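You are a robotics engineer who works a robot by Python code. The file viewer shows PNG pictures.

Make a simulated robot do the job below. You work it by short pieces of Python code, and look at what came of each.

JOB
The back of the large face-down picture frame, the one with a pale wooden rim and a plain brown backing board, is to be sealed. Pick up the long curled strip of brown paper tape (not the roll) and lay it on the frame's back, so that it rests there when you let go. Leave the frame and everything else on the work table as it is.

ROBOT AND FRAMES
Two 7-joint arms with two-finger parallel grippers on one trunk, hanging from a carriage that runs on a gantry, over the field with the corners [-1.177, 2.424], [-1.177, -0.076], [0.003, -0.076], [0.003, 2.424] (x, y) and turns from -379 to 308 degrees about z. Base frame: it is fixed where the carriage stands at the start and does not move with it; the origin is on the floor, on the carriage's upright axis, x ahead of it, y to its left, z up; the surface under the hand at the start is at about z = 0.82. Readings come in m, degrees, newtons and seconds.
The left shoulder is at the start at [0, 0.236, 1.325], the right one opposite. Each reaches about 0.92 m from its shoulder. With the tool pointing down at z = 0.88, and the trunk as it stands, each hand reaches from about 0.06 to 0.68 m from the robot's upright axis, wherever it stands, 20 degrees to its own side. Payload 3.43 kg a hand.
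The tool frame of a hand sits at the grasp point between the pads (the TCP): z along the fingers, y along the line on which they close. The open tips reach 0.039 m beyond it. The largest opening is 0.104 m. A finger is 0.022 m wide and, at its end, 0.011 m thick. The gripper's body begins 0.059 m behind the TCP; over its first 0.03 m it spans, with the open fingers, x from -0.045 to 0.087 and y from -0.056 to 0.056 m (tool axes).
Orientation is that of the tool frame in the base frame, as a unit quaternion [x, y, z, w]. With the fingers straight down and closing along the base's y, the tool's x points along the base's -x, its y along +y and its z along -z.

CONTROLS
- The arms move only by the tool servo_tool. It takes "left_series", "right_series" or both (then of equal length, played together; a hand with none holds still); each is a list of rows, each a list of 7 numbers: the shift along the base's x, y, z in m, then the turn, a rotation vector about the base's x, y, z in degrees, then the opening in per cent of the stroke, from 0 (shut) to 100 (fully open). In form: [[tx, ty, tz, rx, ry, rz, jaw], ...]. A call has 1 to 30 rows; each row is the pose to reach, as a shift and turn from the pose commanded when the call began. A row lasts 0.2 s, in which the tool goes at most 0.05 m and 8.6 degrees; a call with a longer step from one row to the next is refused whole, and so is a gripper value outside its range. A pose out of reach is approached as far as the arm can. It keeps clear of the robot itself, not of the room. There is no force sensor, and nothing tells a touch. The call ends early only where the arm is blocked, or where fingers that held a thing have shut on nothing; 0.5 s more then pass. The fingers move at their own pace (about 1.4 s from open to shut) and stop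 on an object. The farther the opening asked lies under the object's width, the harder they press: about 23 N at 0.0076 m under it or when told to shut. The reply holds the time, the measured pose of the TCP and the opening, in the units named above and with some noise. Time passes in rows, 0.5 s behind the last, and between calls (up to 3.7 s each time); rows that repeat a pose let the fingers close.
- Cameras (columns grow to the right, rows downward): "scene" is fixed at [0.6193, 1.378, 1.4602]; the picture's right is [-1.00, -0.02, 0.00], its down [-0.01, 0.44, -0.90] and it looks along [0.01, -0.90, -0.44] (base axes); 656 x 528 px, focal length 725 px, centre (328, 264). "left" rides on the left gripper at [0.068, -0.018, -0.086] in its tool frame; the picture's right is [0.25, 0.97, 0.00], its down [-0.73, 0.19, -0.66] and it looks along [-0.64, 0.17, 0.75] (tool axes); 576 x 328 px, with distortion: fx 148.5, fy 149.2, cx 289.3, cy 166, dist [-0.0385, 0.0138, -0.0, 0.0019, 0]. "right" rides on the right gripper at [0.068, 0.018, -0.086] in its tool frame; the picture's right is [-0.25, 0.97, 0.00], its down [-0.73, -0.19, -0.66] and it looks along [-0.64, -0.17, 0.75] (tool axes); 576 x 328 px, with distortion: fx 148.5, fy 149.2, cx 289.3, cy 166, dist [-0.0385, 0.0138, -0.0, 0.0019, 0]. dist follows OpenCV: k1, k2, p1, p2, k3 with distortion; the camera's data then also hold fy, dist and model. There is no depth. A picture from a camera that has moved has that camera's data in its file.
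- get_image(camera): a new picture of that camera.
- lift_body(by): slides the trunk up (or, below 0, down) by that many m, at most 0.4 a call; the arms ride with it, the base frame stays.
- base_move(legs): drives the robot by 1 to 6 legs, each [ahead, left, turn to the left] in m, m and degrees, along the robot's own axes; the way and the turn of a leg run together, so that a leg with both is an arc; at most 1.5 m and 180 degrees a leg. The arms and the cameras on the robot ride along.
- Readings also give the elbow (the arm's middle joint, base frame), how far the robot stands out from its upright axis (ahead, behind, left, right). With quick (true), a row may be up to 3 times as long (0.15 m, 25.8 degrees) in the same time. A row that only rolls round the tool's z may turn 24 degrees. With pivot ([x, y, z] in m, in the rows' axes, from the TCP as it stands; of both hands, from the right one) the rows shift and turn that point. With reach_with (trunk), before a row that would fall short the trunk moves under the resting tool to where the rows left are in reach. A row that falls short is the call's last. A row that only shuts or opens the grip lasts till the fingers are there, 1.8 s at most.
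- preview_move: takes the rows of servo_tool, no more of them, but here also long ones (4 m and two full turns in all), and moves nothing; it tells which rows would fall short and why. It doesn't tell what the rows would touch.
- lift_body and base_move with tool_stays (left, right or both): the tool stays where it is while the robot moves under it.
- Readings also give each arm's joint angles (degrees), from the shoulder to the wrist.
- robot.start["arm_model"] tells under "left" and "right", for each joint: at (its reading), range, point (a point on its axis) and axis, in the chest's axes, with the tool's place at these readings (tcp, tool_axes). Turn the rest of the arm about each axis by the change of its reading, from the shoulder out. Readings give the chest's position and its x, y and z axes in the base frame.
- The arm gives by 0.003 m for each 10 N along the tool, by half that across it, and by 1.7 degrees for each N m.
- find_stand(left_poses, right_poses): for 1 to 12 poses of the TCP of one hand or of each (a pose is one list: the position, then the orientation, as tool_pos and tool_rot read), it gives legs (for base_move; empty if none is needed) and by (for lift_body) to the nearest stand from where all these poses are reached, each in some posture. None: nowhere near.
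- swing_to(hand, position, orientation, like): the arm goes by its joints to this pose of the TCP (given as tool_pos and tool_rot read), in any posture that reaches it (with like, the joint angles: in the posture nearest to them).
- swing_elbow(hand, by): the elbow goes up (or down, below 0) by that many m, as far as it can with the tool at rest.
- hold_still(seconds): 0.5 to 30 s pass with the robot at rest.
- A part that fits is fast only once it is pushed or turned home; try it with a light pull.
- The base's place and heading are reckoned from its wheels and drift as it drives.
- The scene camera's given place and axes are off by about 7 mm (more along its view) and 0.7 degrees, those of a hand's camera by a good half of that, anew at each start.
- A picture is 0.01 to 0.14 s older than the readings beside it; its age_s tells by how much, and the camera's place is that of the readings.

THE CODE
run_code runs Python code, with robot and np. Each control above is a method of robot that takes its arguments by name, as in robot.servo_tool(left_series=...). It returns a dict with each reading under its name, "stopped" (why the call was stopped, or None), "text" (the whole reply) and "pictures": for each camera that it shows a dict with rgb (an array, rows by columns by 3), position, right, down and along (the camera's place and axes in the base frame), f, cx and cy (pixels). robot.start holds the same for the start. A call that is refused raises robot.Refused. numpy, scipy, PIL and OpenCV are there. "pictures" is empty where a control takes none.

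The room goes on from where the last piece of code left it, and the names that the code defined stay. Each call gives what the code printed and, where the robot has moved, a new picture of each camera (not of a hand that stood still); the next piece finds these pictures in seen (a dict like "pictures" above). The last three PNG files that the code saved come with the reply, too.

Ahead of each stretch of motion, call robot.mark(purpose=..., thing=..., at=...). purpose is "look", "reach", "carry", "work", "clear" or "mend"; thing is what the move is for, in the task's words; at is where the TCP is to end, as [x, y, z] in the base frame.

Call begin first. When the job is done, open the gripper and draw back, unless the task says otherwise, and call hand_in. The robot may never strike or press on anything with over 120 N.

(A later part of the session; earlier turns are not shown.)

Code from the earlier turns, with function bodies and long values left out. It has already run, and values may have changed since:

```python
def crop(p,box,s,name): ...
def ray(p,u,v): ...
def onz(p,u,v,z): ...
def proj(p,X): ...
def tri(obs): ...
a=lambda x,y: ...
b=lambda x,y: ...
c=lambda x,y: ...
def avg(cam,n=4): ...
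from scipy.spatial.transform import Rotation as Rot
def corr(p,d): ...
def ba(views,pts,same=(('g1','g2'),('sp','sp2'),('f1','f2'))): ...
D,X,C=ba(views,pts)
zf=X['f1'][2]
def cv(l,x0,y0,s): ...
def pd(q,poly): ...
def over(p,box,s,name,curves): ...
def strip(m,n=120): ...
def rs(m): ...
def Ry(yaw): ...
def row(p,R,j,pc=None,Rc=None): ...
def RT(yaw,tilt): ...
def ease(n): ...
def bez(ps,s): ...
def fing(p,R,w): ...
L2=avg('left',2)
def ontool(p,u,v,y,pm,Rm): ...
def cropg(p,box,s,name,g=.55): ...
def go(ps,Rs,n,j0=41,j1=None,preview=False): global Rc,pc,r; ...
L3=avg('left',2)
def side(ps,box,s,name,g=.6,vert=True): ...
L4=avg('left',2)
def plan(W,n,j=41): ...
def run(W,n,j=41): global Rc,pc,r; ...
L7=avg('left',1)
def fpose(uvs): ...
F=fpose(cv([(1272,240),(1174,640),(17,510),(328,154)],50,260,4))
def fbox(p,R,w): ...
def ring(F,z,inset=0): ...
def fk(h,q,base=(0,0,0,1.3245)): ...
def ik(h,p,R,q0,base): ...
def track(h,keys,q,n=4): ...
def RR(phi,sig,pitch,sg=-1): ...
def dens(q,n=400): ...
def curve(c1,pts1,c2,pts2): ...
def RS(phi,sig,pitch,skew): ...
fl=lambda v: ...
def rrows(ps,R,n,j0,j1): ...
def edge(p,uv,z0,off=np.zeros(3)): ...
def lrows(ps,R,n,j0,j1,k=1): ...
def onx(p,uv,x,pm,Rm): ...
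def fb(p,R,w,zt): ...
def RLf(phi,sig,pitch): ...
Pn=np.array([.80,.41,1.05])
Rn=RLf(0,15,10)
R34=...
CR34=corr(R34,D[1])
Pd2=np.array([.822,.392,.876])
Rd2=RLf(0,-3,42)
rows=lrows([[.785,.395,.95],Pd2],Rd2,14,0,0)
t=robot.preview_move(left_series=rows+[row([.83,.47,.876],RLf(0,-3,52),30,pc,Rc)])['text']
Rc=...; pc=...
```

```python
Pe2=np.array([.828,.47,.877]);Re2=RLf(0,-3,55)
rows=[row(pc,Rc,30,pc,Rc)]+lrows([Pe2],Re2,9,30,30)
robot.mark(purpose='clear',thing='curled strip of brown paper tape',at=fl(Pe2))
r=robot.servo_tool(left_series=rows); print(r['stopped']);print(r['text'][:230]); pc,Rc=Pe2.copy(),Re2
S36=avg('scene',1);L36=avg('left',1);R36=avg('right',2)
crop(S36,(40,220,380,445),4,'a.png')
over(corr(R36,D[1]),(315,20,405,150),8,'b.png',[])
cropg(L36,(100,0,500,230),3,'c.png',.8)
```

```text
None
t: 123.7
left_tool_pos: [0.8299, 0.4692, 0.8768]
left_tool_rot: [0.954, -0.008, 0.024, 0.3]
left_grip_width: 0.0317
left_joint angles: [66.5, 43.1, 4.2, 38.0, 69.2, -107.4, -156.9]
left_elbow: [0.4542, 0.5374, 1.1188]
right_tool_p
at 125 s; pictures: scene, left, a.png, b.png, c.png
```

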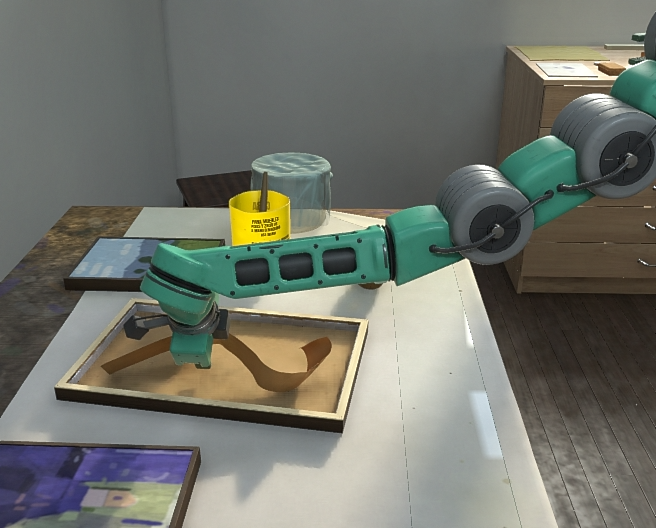

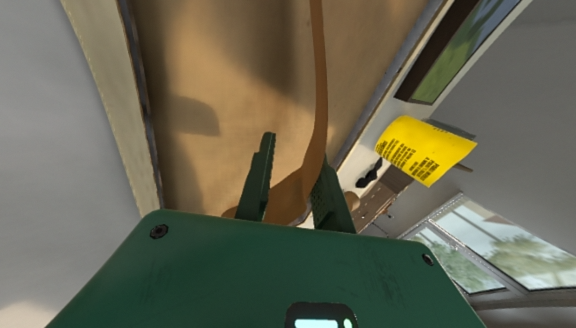

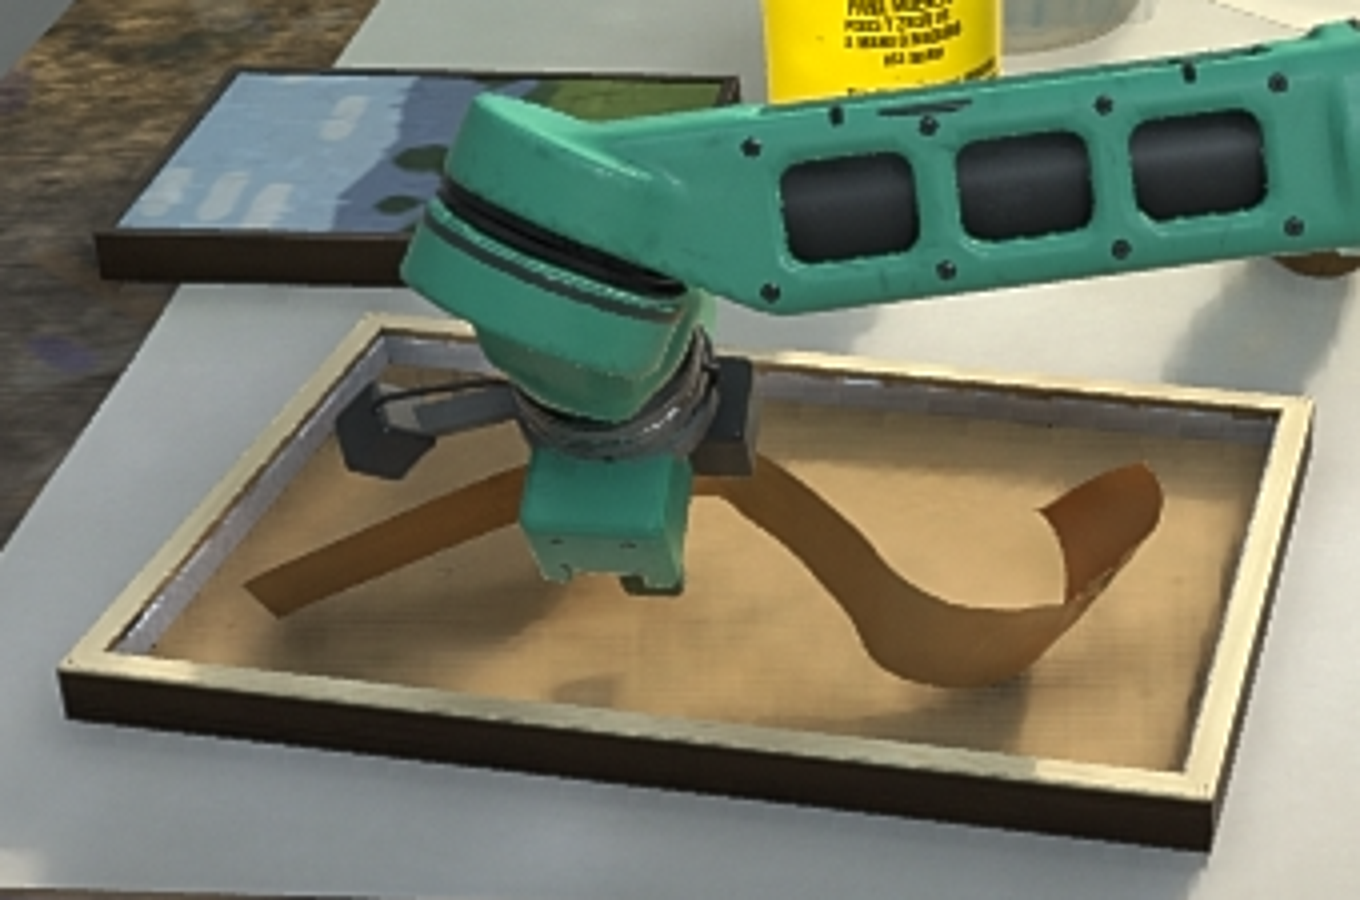

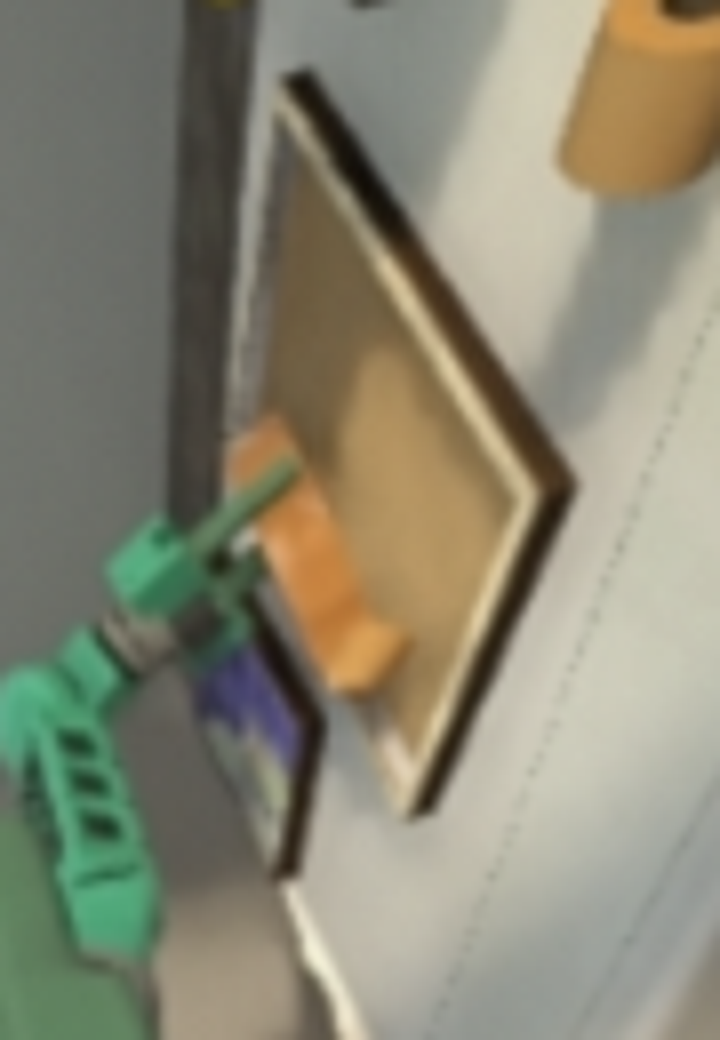

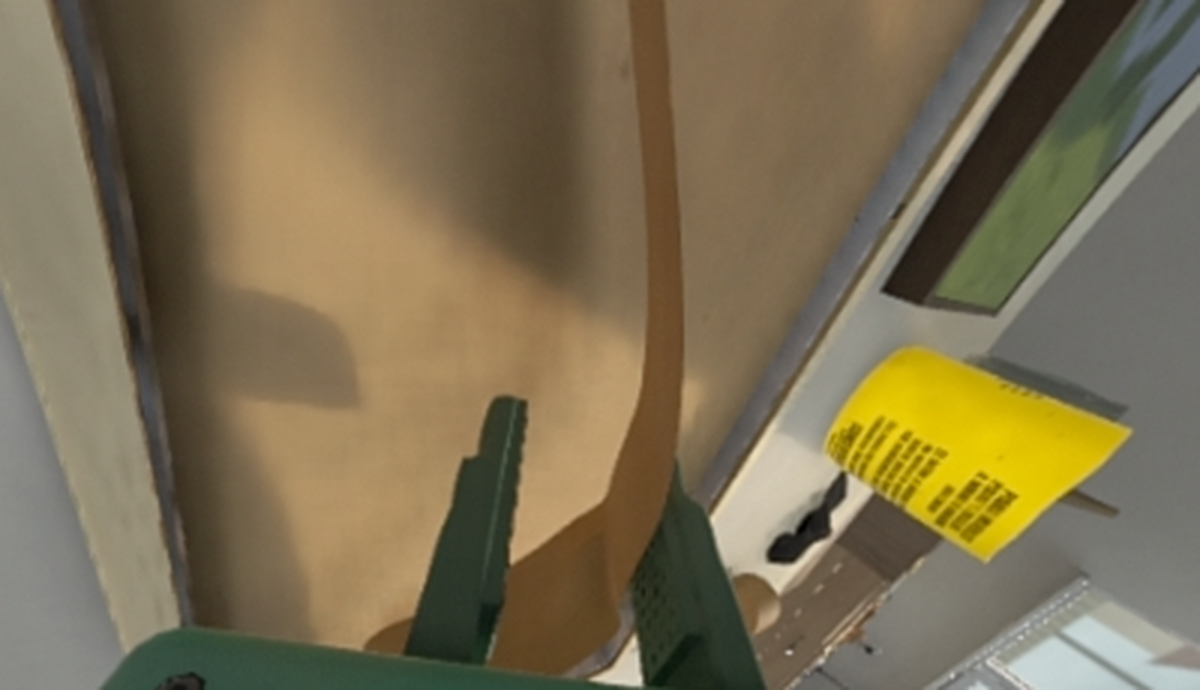

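```python
L37=avg('left',4)
pm=np.array(r['left_tool_pos']);Rm=Rot.from_quat(r['left_tool_rot'])
cropg(L37,(270,120,370,235),10,'a.png',.55)
side([L2,L3,L4,L7],(225,95,300,185),4,'b.png',.7,vert=False)
```

```text
at 125 s; pictures: a.png, b.png
```

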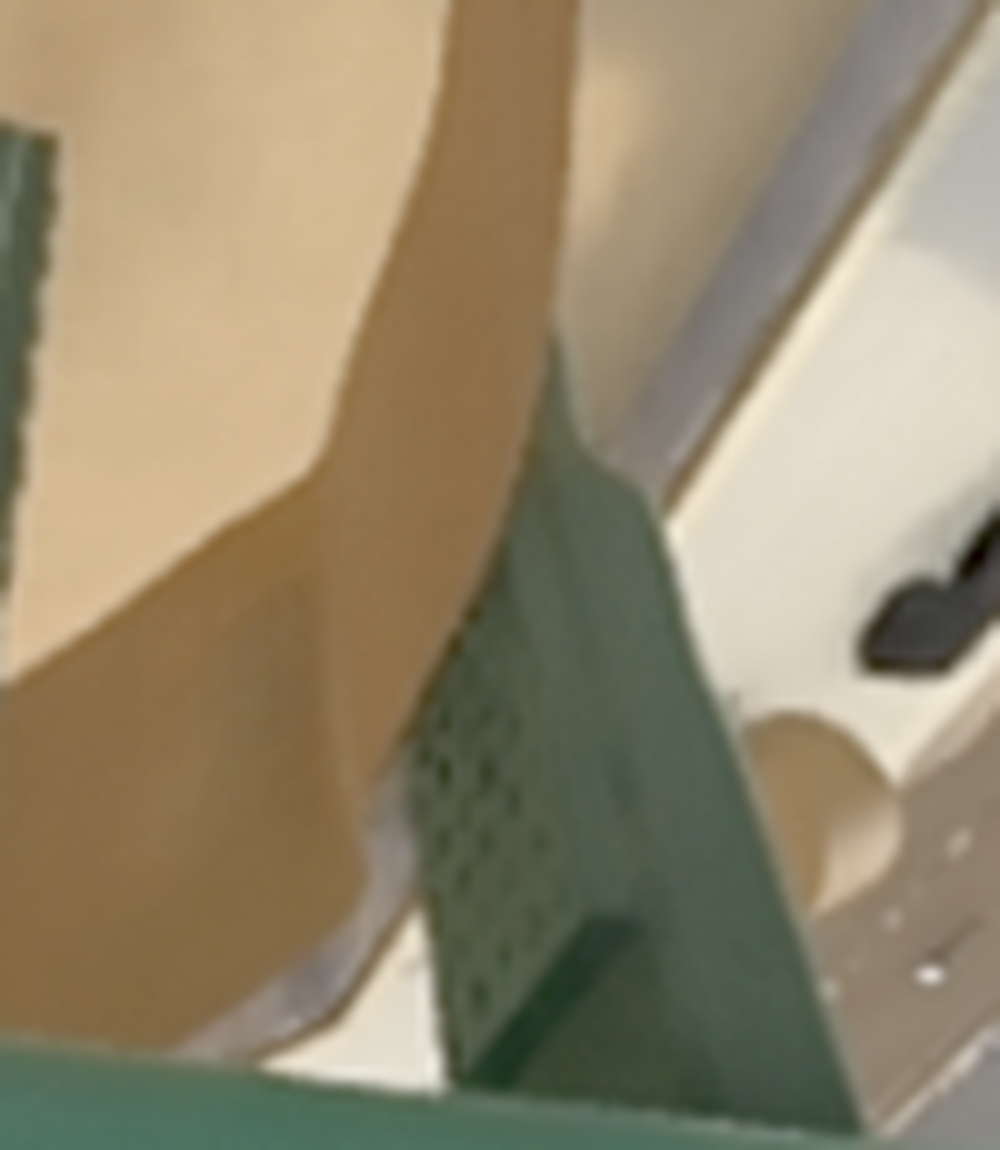

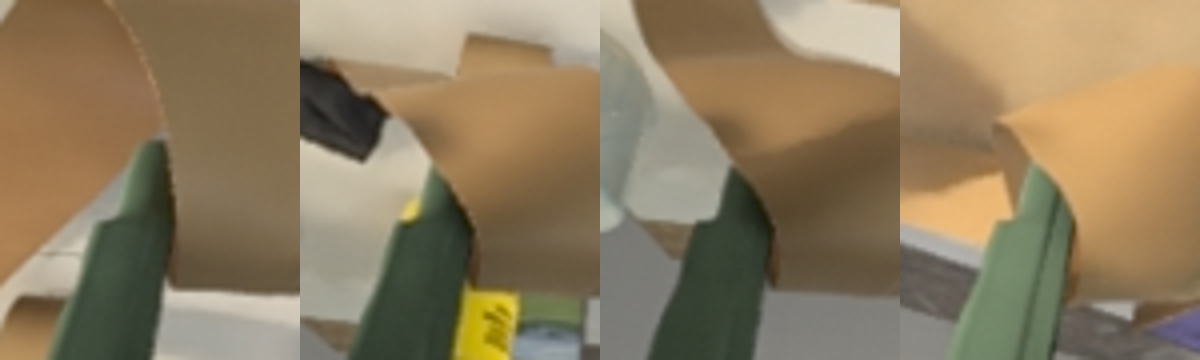

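```python
import inspect
ps=avg('scene',4); pl=avg('left',4); pr=avg('right',4)
from PIL import Image
Image.fromarray(np.asarray(ps['rgb']).astype(np.uint8)).resize((1312,1056),Image.LANCZOS).save('s.png')
Image.fromarray(np.asarray(pl['rgb']).astype(np.uint8)).resize((1152,656),Image.LANCZOS).save('l.png')
Image.fromarray(np.asarray(pr['rgb']).astype(np.uint8)).resize((1152,656),Image.LANCZOS).save('r.png')
print(r['text'])
```

```text
t: 123.7
left_tool_pos: [0.8299, 0.4692, 0.8768]
left_tool_rot: [0.954, -0.008, 0.024, 0.3]
left_grip_width: 0.0317
left_joint angles: [66.5, 43.1, 4.2, 38.0, 69.2, -107.4, -156.9]
left_elbow: [0.4542, 0.5374, 1.1188]
right_tool_pos: [0.0801, 0.0011, 1.2293]
right_tool_rot: [0.588, -0.424, 0.408, -0.555]
right_grip_width: 0.0315
right_joint angles: [17.9, -13.0, 22.6, 123.5, 129.7, -116.7, -98.4]
right_elbow: [-0.196, 0.2276, 1.0097]
left joints allow a turn about the tool's z of: [10.0, -340.0]
trunk travel left (down, up): [-0.333, 0.307]
robot x, y, heading: [0.003, 0.38, -58.1]
stands out: [0.433, 0.11, 0.877, 0.392]
chest position: [-0.0004, 0.3798, 1.321]
chest axes: [[0.5247, -0.8513, 0.0], [0.8513, 0.5247, -0.0001], [0.0001, 0.0, 1.0]]
at 125 s; pictures: s.png, l.png, r.png
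```

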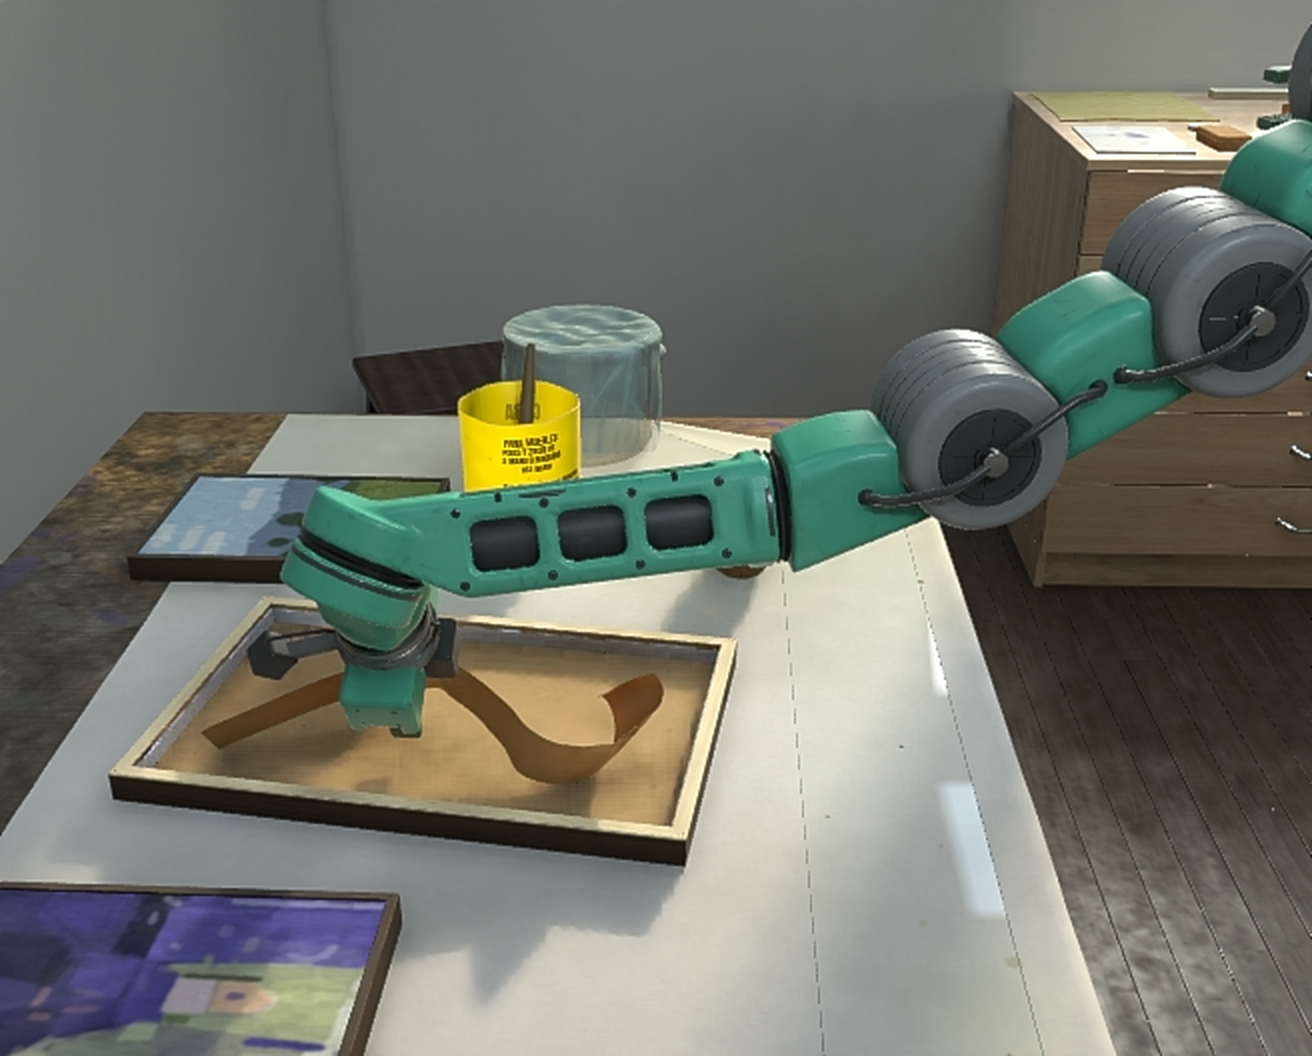

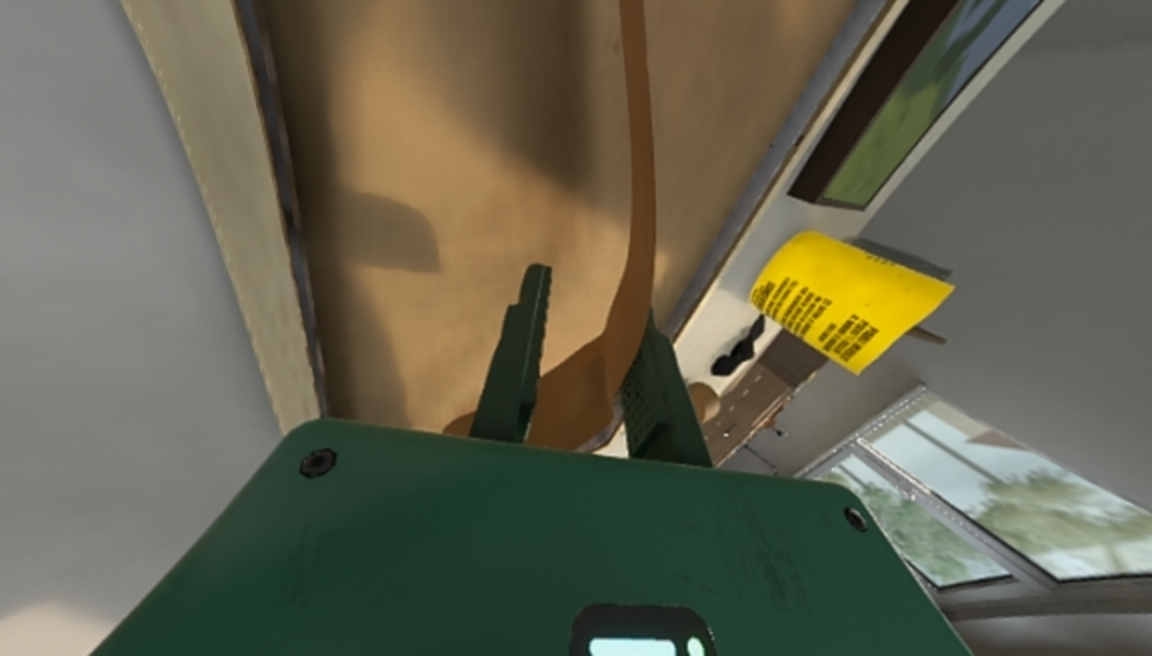

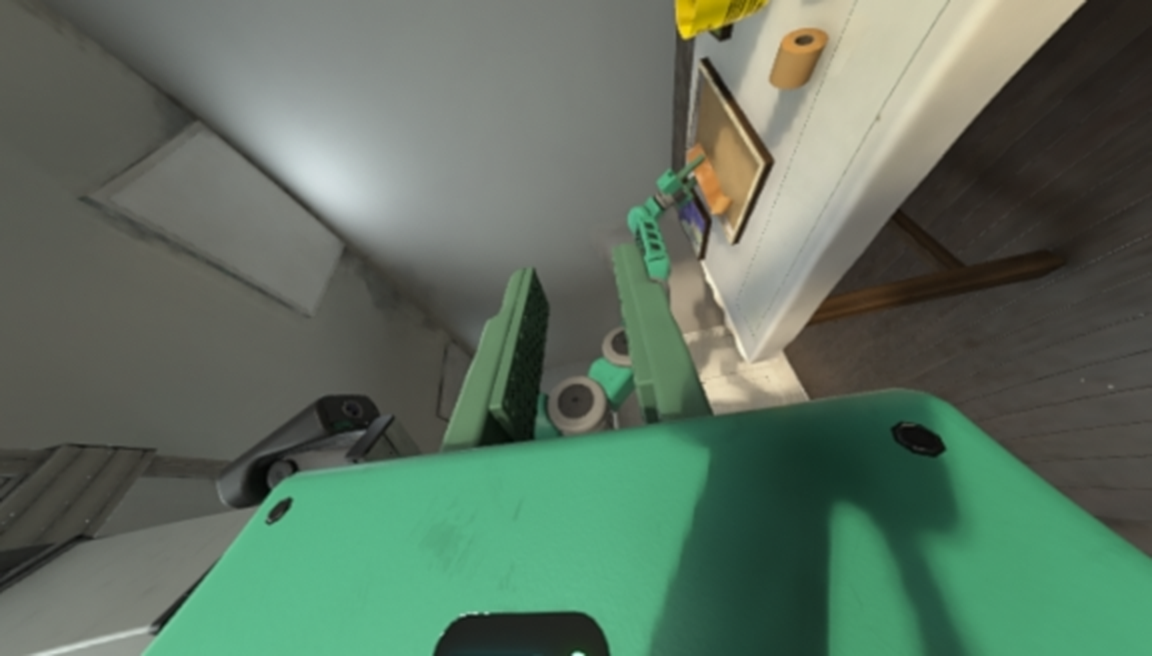

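```python
np.set_printoptions(precision=3,suppress=True,linewidth=160)
am=robot.start['arm_model']
for h in ['left','right']:
    print(h, am[h] if not isinstance(am[h],dict) else {k:v for k,v in am[h].items()})
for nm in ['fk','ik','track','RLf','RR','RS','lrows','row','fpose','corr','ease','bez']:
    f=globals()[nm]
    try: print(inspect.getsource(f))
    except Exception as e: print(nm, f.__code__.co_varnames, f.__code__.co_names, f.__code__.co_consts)
ql=np.array(r['left_joint angles']); qr=np.array(r['right_joint angles'])
B0=(0,0.38,-58.3,1.321)
print(fk('left',ql,B0)); print(fk('right',qr,B0))
print(type(Rc),Rc if not hasattr(Rc,'as_matrix') else Rc.as_matrix())
cropg(pl,(270,110,370,240),8,'lz.png')
crop(pr,(310,20,400,140),8,'rz.png')
```

```text
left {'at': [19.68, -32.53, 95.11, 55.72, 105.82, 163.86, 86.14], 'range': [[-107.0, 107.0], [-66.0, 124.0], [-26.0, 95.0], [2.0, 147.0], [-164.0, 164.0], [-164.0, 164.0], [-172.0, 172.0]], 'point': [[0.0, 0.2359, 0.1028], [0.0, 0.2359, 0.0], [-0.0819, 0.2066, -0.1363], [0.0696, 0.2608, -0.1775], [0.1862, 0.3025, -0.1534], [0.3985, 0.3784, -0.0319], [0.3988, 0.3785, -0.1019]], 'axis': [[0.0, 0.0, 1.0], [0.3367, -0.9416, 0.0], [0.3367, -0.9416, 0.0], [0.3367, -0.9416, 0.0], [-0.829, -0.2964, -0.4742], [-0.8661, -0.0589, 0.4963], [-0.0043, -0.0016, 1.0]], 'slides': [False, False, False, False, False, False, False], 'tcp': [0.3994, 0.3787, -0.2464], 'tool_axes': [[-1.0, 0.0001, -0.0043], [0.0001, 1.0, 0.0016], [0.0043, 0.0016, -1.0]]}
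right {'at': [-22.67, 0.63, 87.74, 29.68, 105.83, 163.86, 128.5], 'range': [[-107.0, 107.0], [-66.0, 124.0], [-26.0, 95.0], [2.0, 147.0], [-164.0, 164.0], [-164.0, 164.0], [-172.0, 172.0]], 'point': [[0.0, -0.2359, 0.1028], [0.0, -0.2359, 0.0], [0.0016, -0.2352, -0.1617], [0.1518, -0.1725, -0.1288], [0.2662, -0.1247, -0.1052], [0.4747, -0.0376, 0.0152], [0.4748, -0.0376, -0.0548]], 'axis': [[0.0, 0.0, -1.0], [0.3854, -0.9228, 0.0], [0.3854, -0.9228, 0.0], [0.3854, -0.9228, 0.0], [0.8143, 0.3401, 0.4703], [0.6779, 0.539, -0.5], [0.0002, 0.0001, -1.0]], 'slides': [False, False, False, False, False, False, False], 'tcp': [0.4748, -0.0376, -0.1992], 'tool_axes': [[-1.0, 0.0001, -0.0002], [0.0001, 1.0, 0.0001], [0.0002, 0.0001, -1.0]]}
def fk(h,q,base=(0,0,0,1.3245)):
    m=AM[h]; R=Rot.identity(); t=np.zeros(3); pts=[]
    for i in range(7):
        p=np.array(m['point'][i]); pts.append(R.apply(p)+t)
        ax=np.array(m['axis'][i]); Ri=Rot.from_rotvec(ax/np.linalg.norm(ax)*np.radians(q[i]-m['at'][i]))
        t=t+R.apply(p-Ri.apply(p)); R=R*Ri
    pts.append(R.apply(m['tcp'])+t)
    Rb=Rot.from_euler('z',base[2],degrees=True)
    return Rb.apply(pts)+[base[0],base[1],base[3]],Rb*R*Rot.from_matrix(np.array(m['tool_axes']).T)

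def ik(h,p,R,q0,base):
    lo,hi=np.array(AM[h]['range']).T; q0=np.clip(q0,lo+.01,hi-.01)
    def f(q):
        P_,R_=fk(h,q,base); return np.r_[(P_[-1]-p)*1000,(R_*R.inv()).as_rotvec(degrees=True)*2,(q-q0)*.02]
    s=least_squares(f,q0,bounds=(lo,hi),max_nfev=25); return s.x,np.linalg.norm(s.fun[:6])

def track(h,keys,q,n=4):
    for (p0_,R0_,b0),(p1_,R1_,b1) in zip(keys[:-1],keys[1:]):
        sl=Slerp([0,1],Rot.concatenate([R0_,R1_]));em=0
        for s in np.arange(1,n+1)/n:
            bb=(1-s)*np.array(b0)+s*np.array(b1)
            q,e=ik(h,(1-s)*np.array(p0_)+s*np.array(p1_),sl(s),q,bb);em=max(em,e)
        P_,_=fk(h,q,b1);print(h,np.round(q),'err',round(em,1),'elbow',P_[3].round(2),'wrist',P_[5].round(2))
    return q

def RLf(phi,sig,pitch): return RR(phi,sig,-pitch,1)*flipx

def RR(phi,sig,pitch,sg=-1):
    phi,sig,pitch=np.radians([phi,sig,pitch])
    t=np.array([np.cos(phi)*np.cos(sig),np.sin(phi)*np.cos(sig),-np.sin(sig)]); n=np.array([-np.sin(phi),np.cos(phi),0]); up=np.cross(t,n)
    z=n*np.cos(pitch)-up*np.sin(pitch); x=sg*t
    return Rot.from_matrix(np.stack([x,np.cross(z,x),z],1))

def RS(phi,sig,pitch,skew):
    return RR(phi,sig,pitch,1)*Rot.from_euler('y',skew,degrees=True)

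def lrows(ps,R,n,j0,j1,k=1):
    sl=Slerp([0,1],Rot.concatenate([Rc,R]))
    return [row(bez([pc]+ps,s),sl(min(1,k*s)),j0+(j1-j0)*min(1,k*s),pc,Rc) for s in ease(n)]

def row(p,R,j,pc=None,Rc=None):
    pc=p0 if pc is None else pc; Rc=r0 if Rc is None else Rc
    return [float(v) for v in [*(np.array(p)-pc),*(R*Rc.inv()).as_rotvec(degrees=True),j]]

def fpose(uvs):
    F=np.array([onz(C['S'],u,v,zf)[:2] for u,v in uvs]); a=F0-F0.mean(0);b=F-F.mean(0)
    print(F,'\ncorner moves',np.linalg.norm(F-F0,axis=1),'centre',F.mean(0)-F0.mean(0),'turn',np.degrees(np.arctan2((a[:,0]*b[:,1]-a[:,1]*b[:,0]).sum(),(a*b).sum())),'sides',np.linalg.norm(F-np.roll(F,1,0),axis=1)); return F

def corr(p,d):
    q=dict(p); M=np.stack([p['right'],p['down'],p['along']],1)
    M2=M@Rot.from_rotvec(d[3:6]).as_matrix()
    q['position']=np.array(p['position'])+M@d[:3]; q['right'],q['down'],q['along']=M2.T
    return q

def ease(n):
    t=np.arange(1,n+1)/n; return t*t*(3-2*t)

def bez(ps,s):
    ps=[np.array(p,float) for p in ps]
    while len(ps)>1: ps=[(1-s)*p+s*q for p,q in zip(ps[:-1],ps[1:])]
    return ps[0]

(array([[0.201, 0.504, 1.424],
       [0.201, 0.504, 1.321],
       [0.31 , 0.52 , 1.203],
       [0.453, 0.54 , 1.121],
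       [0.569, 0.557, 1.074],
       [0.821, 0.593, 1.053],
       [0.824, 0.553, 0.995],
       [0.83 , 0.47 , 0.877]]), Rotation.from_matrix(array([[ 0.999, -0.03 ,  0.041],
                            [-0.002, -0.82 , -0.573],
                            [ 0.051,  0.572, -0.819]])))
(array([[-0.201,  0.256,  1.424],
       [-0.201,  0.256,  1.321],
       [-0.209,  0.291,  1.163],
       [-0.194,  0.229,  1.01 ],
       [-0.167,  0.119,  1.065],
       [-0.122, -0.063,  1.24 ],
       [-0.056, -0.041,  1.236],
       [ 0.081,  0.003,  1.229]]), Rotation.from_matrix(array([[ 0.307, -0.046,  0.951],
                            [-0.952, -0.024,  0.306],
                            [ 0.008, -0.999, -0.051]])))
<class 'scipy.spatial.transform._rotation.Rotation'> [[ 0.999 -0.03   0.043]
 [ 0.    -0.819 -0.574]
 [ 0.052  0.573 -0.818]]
at 125 s; pictures: lz.png, rz.png
```

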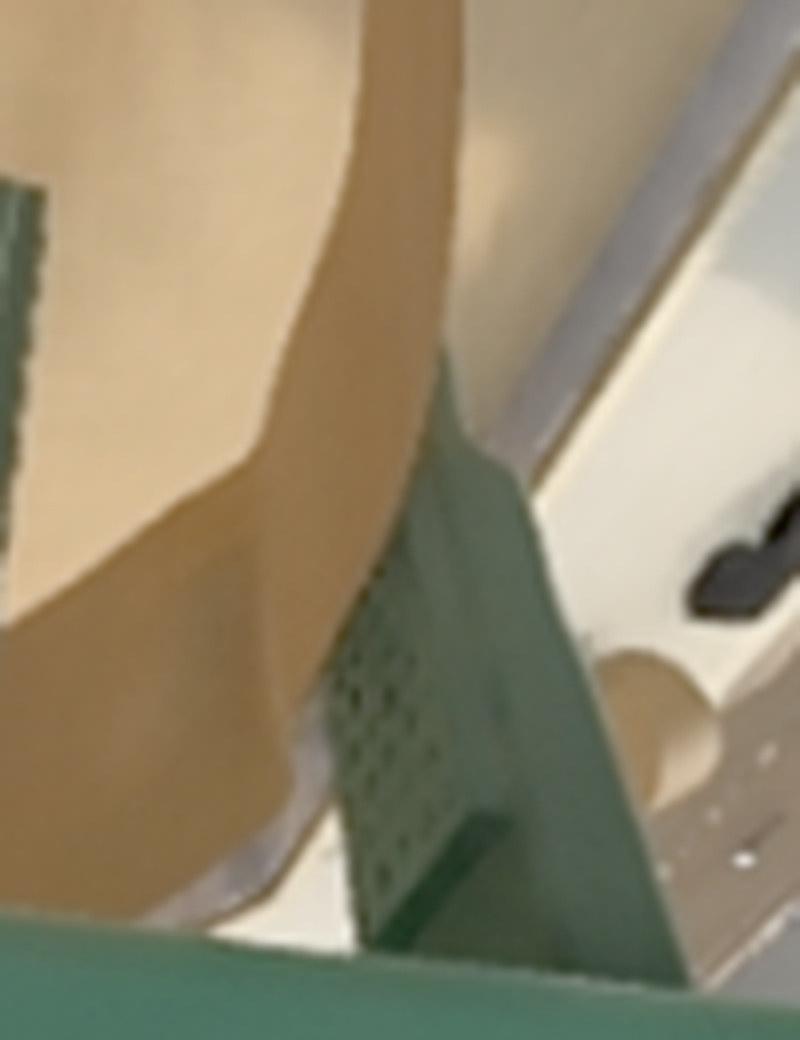

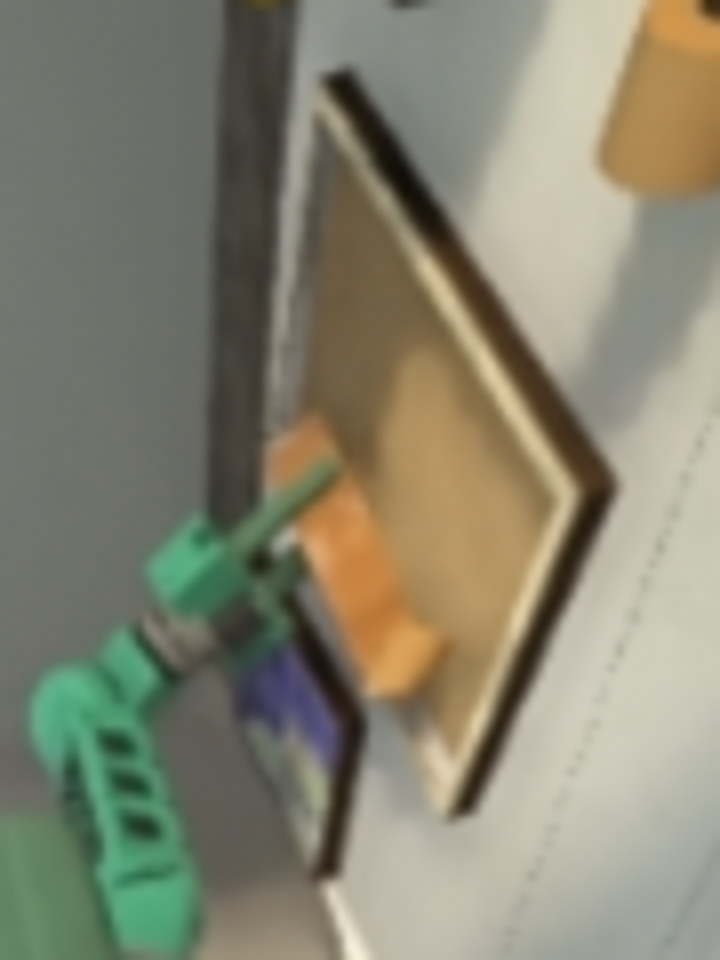

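```python
zb=0.825
def pinpose(P,gam,p,dz=0):
    R=RR(-90+gam,0,p,1); return np.array([P[0],P[1],zb+dz])-R.apply([0,0.011,0.022]),R
def runpose(P,psi,th,s,p):
    R=RR(180+psi,th,p,1); return np.array([P[0],P[1],zb])-R.apply([s,0.016,0.005]),R
def wr(p,R): return p-R.apply([0,0,0.2145])
def sh(b,sg): 
    h=np.radians(b[2]); return np.array([b[0]-sg*.236*np.sin(h),b[1]+sg*.236*np.cos(h),b[3]])
from scipy.optimize import minimize
P=(0.655,0.43)
for psi in [0,8]:
  for th,p2 in [(30,90),(35,90),(35,70),(45,70),(45,45)]:
    Ls=[runpose(P,psi,17,0.13,35),runpose(P,psi,th,0.42,p2)]
    Rs_=[pinpose(P,10,48),pinpose((0.66,0.305),10,48)]
    for cz in [1.12,1.2]:
        def f(v):
            b=(0.0,v[0],v[1],cz)
            return max([np.linalg.norm(wr(*x)-sh(b,1)) for x in Ls]+[np.linalg.norm(wr(*x)-sh(b,-1)) for x in Rs_])
        s=minimize(f,[0.45,-40],method='Nelder-Mead')
        print(psi,th,p2,cz,s.x,round(s.fun,3),[wr(*x) for x in Ls+Rs_])
```

```text
0 30 90 1.12 [  0.432 -59.812] 0.726 [array([0.739, 0.601, 0.996]), array([0.909, 0.414, 1.225]), array([0.507, 0.404, 1.008]), array([0.512, 0.279, 1.008])]
0 30 90 1.2 [  0.442 -55.35 ] 0.733 [array([0.739, 0.601, 0.996]), array([0.909, 0.414, 1.225]), array([0.507, 0.404, 1.008]), array([0.512, 0.279, 1.008])]
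0 35 90 1.12 [  0.441 -53.796] 0.714 [array([0.739, 0.601, 0.996]), array([0.873, 0.414, 1.246]), array([0.507, 0.404, 1.008]), array([0.512, 0.279, 1.008])]
0 35 90 1.2 [  0.445 -49.049] 0.721 [array([0.739, 0.601, 0.996]), array([0.873, 0.414, 1.246]), array([0.507, 0.404, 1.008]), array([0.512, 0.279, 1.008])]
0 35 70 1.12 [  0.457 -52.525] 0.709 [array([0.739, 0.601, 0.996]), array([0.878, 0.49 , 1.239]), array([0.507, 0.404, 1.008]), array([0.512, 0.279, 1.008])]
0 35 70 1.2 [  0.469 -48.245] 0.716 [array([0.739, 0.601, 0.996]), array([0.878, 0.49 , 1.239]), array([0.507, 0.404, 1.008]), array([0.512, 0.279, 1.008])]
0 45 70 1.12 [  0.469 -41.378] 0.682 [array([0.739, 0.601, 0.996]), array([0.802, 0.49 , 1.272]), array([0.507, 0.404, 1.008]), array([0.512, 0.279, 1.008])]
0 45 70 1.2 [  0.472 -36.697] 0.687 [array([0.739, 0.601, 0.996]), array([0.802, 0.49 , 1.272]), array([0.507, 0.404, 1.008]), array([0.512, 0.279, 1.008])]
0 45 45 1.12 [  0.485 -43.899] 0.686 [array([0.739, 0.601, 0.996]), array([0.834, 0.574, 1.24 ]), array([0.507, 0.404, 1.008]), array([0.512, 0.279, 1.008])]
0 45 45 1.2 [  0.496 -39.905] 0.692 [array([0.739, 0.601, 0.996]), array([0.834, 0.574, 1.24 ]), array([0.507, 0.404, 1.008]), array([0.512, 0.279, 1.008])]
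8 30 90 1.12 [  0.436 -58.642] 0.723 [array([0.714, 0.611, 0.996]), array([0.909, 0.45 , 1.225]), array([0.507, 0.404, 1.008]), array([0.512, 0.279, 1.008])]
8 30 90 1.2 [  0.451 -54.395] 0.731 [array([0.714, 0.611, 0.996]), array([0.909, 0.45 , 1.225]), array([0.507, 0.404, 1.008]), array([0.512, 0.279, 1.008])]
8 35 90 1.12 [  0.45  -53.129] 0.711 [array([0.714, 0.611, 0.996]), array([0.873, 0.445, 1.246]), array([0.507, 0.404, 1.008]), array([0.512, 0.279, 1.008])]
8 35 90 1.2 [  0.454 -48.375] 0.718 [array([0.714, 0.611, 0.996]), array([0.873, 0.445, 1.246]), array([0.507, 0.404, 1.008]), array([0.512, 0.279, 1.008])]
8 35 70 1.12 [  0.465 -50.074] 0.703 [array([0.714, 0.611, 0.996]), array([0.867, 0.52 , 1.239]), array([0.507, 0.404, 1.008]), array([0.512, 0.279, 1.008])]
8 35 70 1.2 [  0.478 -45.942] 0.709 [array([0.714, 0.611, 0.996]), array([0.867, 0.52 , 1.239]), array([0.507, 0.404, 1.008]), array([0.512, 0.279, 1.008])]
8 45 70 1.12 [  0.476 -39.609] 0.676 [array([0.714, 0.611, 0.996]), array([0.792, 0.51 , 1.272]), array([0.507, 0.404, 1.008]), array([0.512, 0.279, 1.008])]
8 45 70 1.2 [  0.479 -34.969] 0.681 [array([0.714, 0.611, 0.996]), array([0.792, 0.51 , 1.272]), array([0.507, 0.404, 1.008]), array([0.512, 0.279, 1.008])]
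8 45 45 1.12 [  0.495 -40.285] 0.675 [array([0.714, 0.611, 0.996]), array([0.812, 0.597, 1.24 ]), array([0.507, 0.404, 1.008]), array([0.512, 0.279, 1.008])]
8 45 45 1.2 [  0.505 -36.372] 0.681 [array([0.714, 0.611, 0.996]), array([0.812, 0.597, 1.24 ]), array([0.507, 0.404, 1.008]), array([0.512, 0.279, 1.008])]
at 125 s; pictures: none, as the robot has not moved
```

```python
B1=(0.0,0.38,-29,1.24)
R00=Rot.from_matrix(np.diag([1,-1,-1.]))
def RY(phi,tilt): return Rot.from_euler('y',-tilt,degrees=True)*Rot.from_euler('z',phi,degrees=True)*R00
P=(0.65,0.40); psi=8
keys=[(pc,Rc,B0),((0.81,0.47,1.0),RLf(0,0,70),B0),((0.80,0.47,1.10),RY(40,15),B0),((0.80,0.47,1.12),RY(110,22),B0),((0.82,0.45,1.12),RY(188,25),B0),((0.82,0.45,1.12),RY(188,25),B1),
      (*runpose(P,psi,17,0.13,35),B1),(*runpose(P,psi,35,0.25,50),B1),(*runpose(P,psi,46,0.42,65),B1)]
q=track('left',keys,ql,6)
pr0,Rr0=fk('right',qr,B1); print(pr0[-1],Rr0.as_matrix())
keysr=[(pr0[-1],Rr0,B1),(*pinpose((0.55,0.34),20,40,0.15),B1),(*pinpose(P,15,48,0.03),B1),(*pinpose(P,15,48,0),B1),(*pinpose((0.66,0.305),15,48,0.004),B1)]
q2=track('right',keysr,qr,6)
```

```text
left [  62.   32.   25.   51.   73. -137. -125.] err 0.0 elbow [0.44 0.52 1.12] wrist [0.81 0.54 1.2 ]
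left [  55.   20.   40.   65.   55. -142.  -81.] err 0.0 elbow [0.42 0.49 1.12] wrist [0.74 0.47 1.31]
left [  55.   13.   50.   64.   47. -133.  -18.] err 0.0 elbow [0.4  0.49 1.12] wrist [0.72 0.47 1.32]
left [  52.   12.   55.   57.   40. -123.   55.] err 0.0 elbow [0.4  0.48 1.14] wrist [0.73 0.45 1.31]
left [  17.   48.   39.   33.   34. -117.   58.] err 0.0 elbow [0.39 0.52 1.16] wrist [0.73 0.45 1.31]
left [ 28.  25.  27.  41.  81. -89.  18.] err 0.0 elbow [0.33 0.58 1.02] wrist [0.71 0.58 1.  ]
left [ 25.  32.  29.  43.  58. -79.  18.] err 0.0 elbow [0.36 0.57 1.06] wrist [0.73 0.54 1.11]
left [ 21.  61.  20.  29.  35. -72.  24.] err 0.0 elbow [0.42 0.55 1.17] wrist [0.78 0.5  1.27]
[0.255 0.091 1.148] [[ 0.734 -0.029  0.679]
 [-0.68  -0.043  0.732]
 [ 0.008 -0.999 -0.051]]
right [-41.  18.  15.  88.  31. -85. -72.] err 0.0 elbow [0.05 0.21 0.97] wrist [0.39 0.28 1.14]
right [-46.  50.  -2.  45.  14. -60. -72.] err 0.0 elbow [0.14 0.25 1.06] wrist [0.51 0.36 1.04]
right [-46.  52.  -5.  40.  12. -54. -73.] err 0.0 elbow [0.15 0.25 1.06] wrist [0.51 0.36 1.01]
right [-37.  47.  -2.  47.  21. -58. -83.] err 0.0 elbow [0.14 0.21 1.04] wrist [0.52 0.27 1.01]
at 125 s; pictures: none, as the robot has not moved
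```

```python
from scipy.interpolate import PchipInterpolator
def RQ(psi,tilt,a,phi): return Rot.from_euler('z',psi,degrees=True)*Rot.from_euler('y',-tilt,degrees=True)*Rot.from_euler('x',a,degrees=True)*Rot.from_euler('z',phi,degrees=True)*R00
print((RQ(0,3,-35,0)*Rc.inv()).as_rotvec(degrees=True),(RQ(8,17,-55,180)*RR(188,17,35,1).inv()).as_rotvec(degrees=True))
def chk(rows):
    a=np.array([[0]*7]+rows); Rs=Rot.from_rotvec(a[:,3:6],degrees=True)
    print('max step',np.linalg.norm(np.diff(a[:,:3],axis=0),axis=1).max().round(4),np.degrees((Rs[1:]*Rs[:-1].inv()).magnitude()).max().round(2))
K=np.array([[0,*pc,0,3,-35,0],[1,0.828,0.47,0.885,0,3,-34,0],[5,0.812,0.47,0.99,0,5,-20,2],[9,0.80,0.47,1.09,0,10,-6,22],[14,0.80,0.47,1.12,0,16,0,62],[19,0.80,0.465,1.12,0,20,0,100]])
f=PchipInterpolator(K[:,0],K[:,1:]); T=f(np.arange(1,20))
rows=[row(t[:3],RQ(*t[3:]),30,pc,Rc) for t in T]; chk(rows)
pv=robot.preview_move(left_series=rows); print(pv['text'])
```

```text
[0. 0. 0.] [ 0. -0. -0.]
max step 0.0315 8.7
every row is in reach
at 125 s; pictures: scene
```

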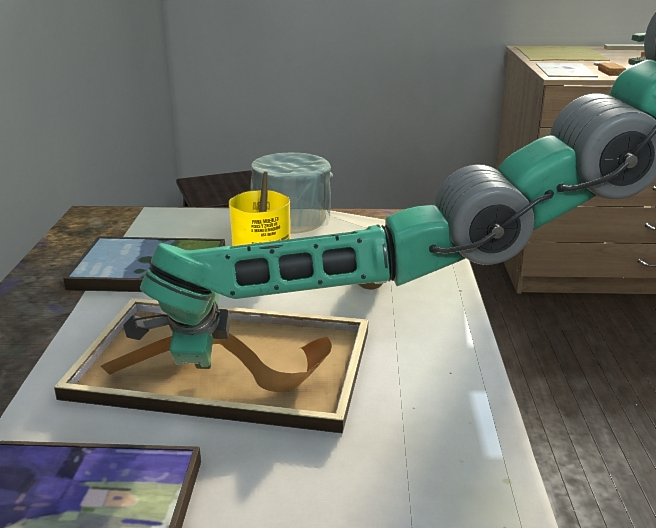

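```python
K[4,7]=60; K[5,7]=97
f=PchipInterpolator(K[:,0],K[:,1:]); T=f(np.arange(1,20))
rows=[row(t[:3],RQ(*t[3:]),30,pc,Rc) for t in T]; chk(rows)
robot.mark(purpose='mend',thing='strip of brown paper tape (clings to the finger; turn its clinging face down)',at=fl(T[-1,:3]))
r=robot.servo_tool(left_series=rows); print(r['stopped'],r['text'])
pc,Rc=T[-1,:3].copy(),RQ(*T[-1,3:]); tl=T[-1].copy()
def snap(cams=('scene','left','right'),n=3):
    out={}
    for c in cams:
        p=avg(c,n); out[c]=p; a=np.asarray(p['rgb']).astype(np.uint8)
        Image.fromarray(a).resize((a.shape[1]*2,a.shape[0]*2),Image.LANCZOS).save(c[0]+'.png')
    return out
V=snap()
```

```text
max step 0.0315 8.23
None t: 129.0
left_tool_pos: [0.8022, 0.4622, 1.1209]
left_tool_rot: [0.652, 0.739, 0.113, 0.129]
left_grip_width: 0.0317
left_joint angles: [54.2, 15.1, 49.6, 61.6, 49.5, -135.6, -28.5]
left_elbow: [0.4014, 0.4885, 1.1282]
right_tool_pos: [0.0801, 0.0011, 1.2293]
right_tool_rot: [0.588, -0.424, 0.408, -0.555]
right_grip_width: 0.0315
right_joint angles: [17.9, -13.6, 23.6, 123.0, 129.7, -116.7, -98.5]
right_elbow: [-0.1937, 0.2288, 1.0128]
left joints allow a turn about the tool's z of: [150.0, -210.0]
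trunk travel left (down, up): [-0.333, 0.307]
robot x, y, heading: [0.003, 0.38, -58.1]
stands out: [0.433, 0.112, 0.768, 0.392]
chest position: [-0.0004, 0.3798, 1.3209]
chest axes: [[0.5247, -0.8513, 0.0], [0.8513, 0.5247, -0.0001], [0.0001, 0.0, 1.0]]
at 131 s; pictures: scene, left, s.png, l.png, r.png
```

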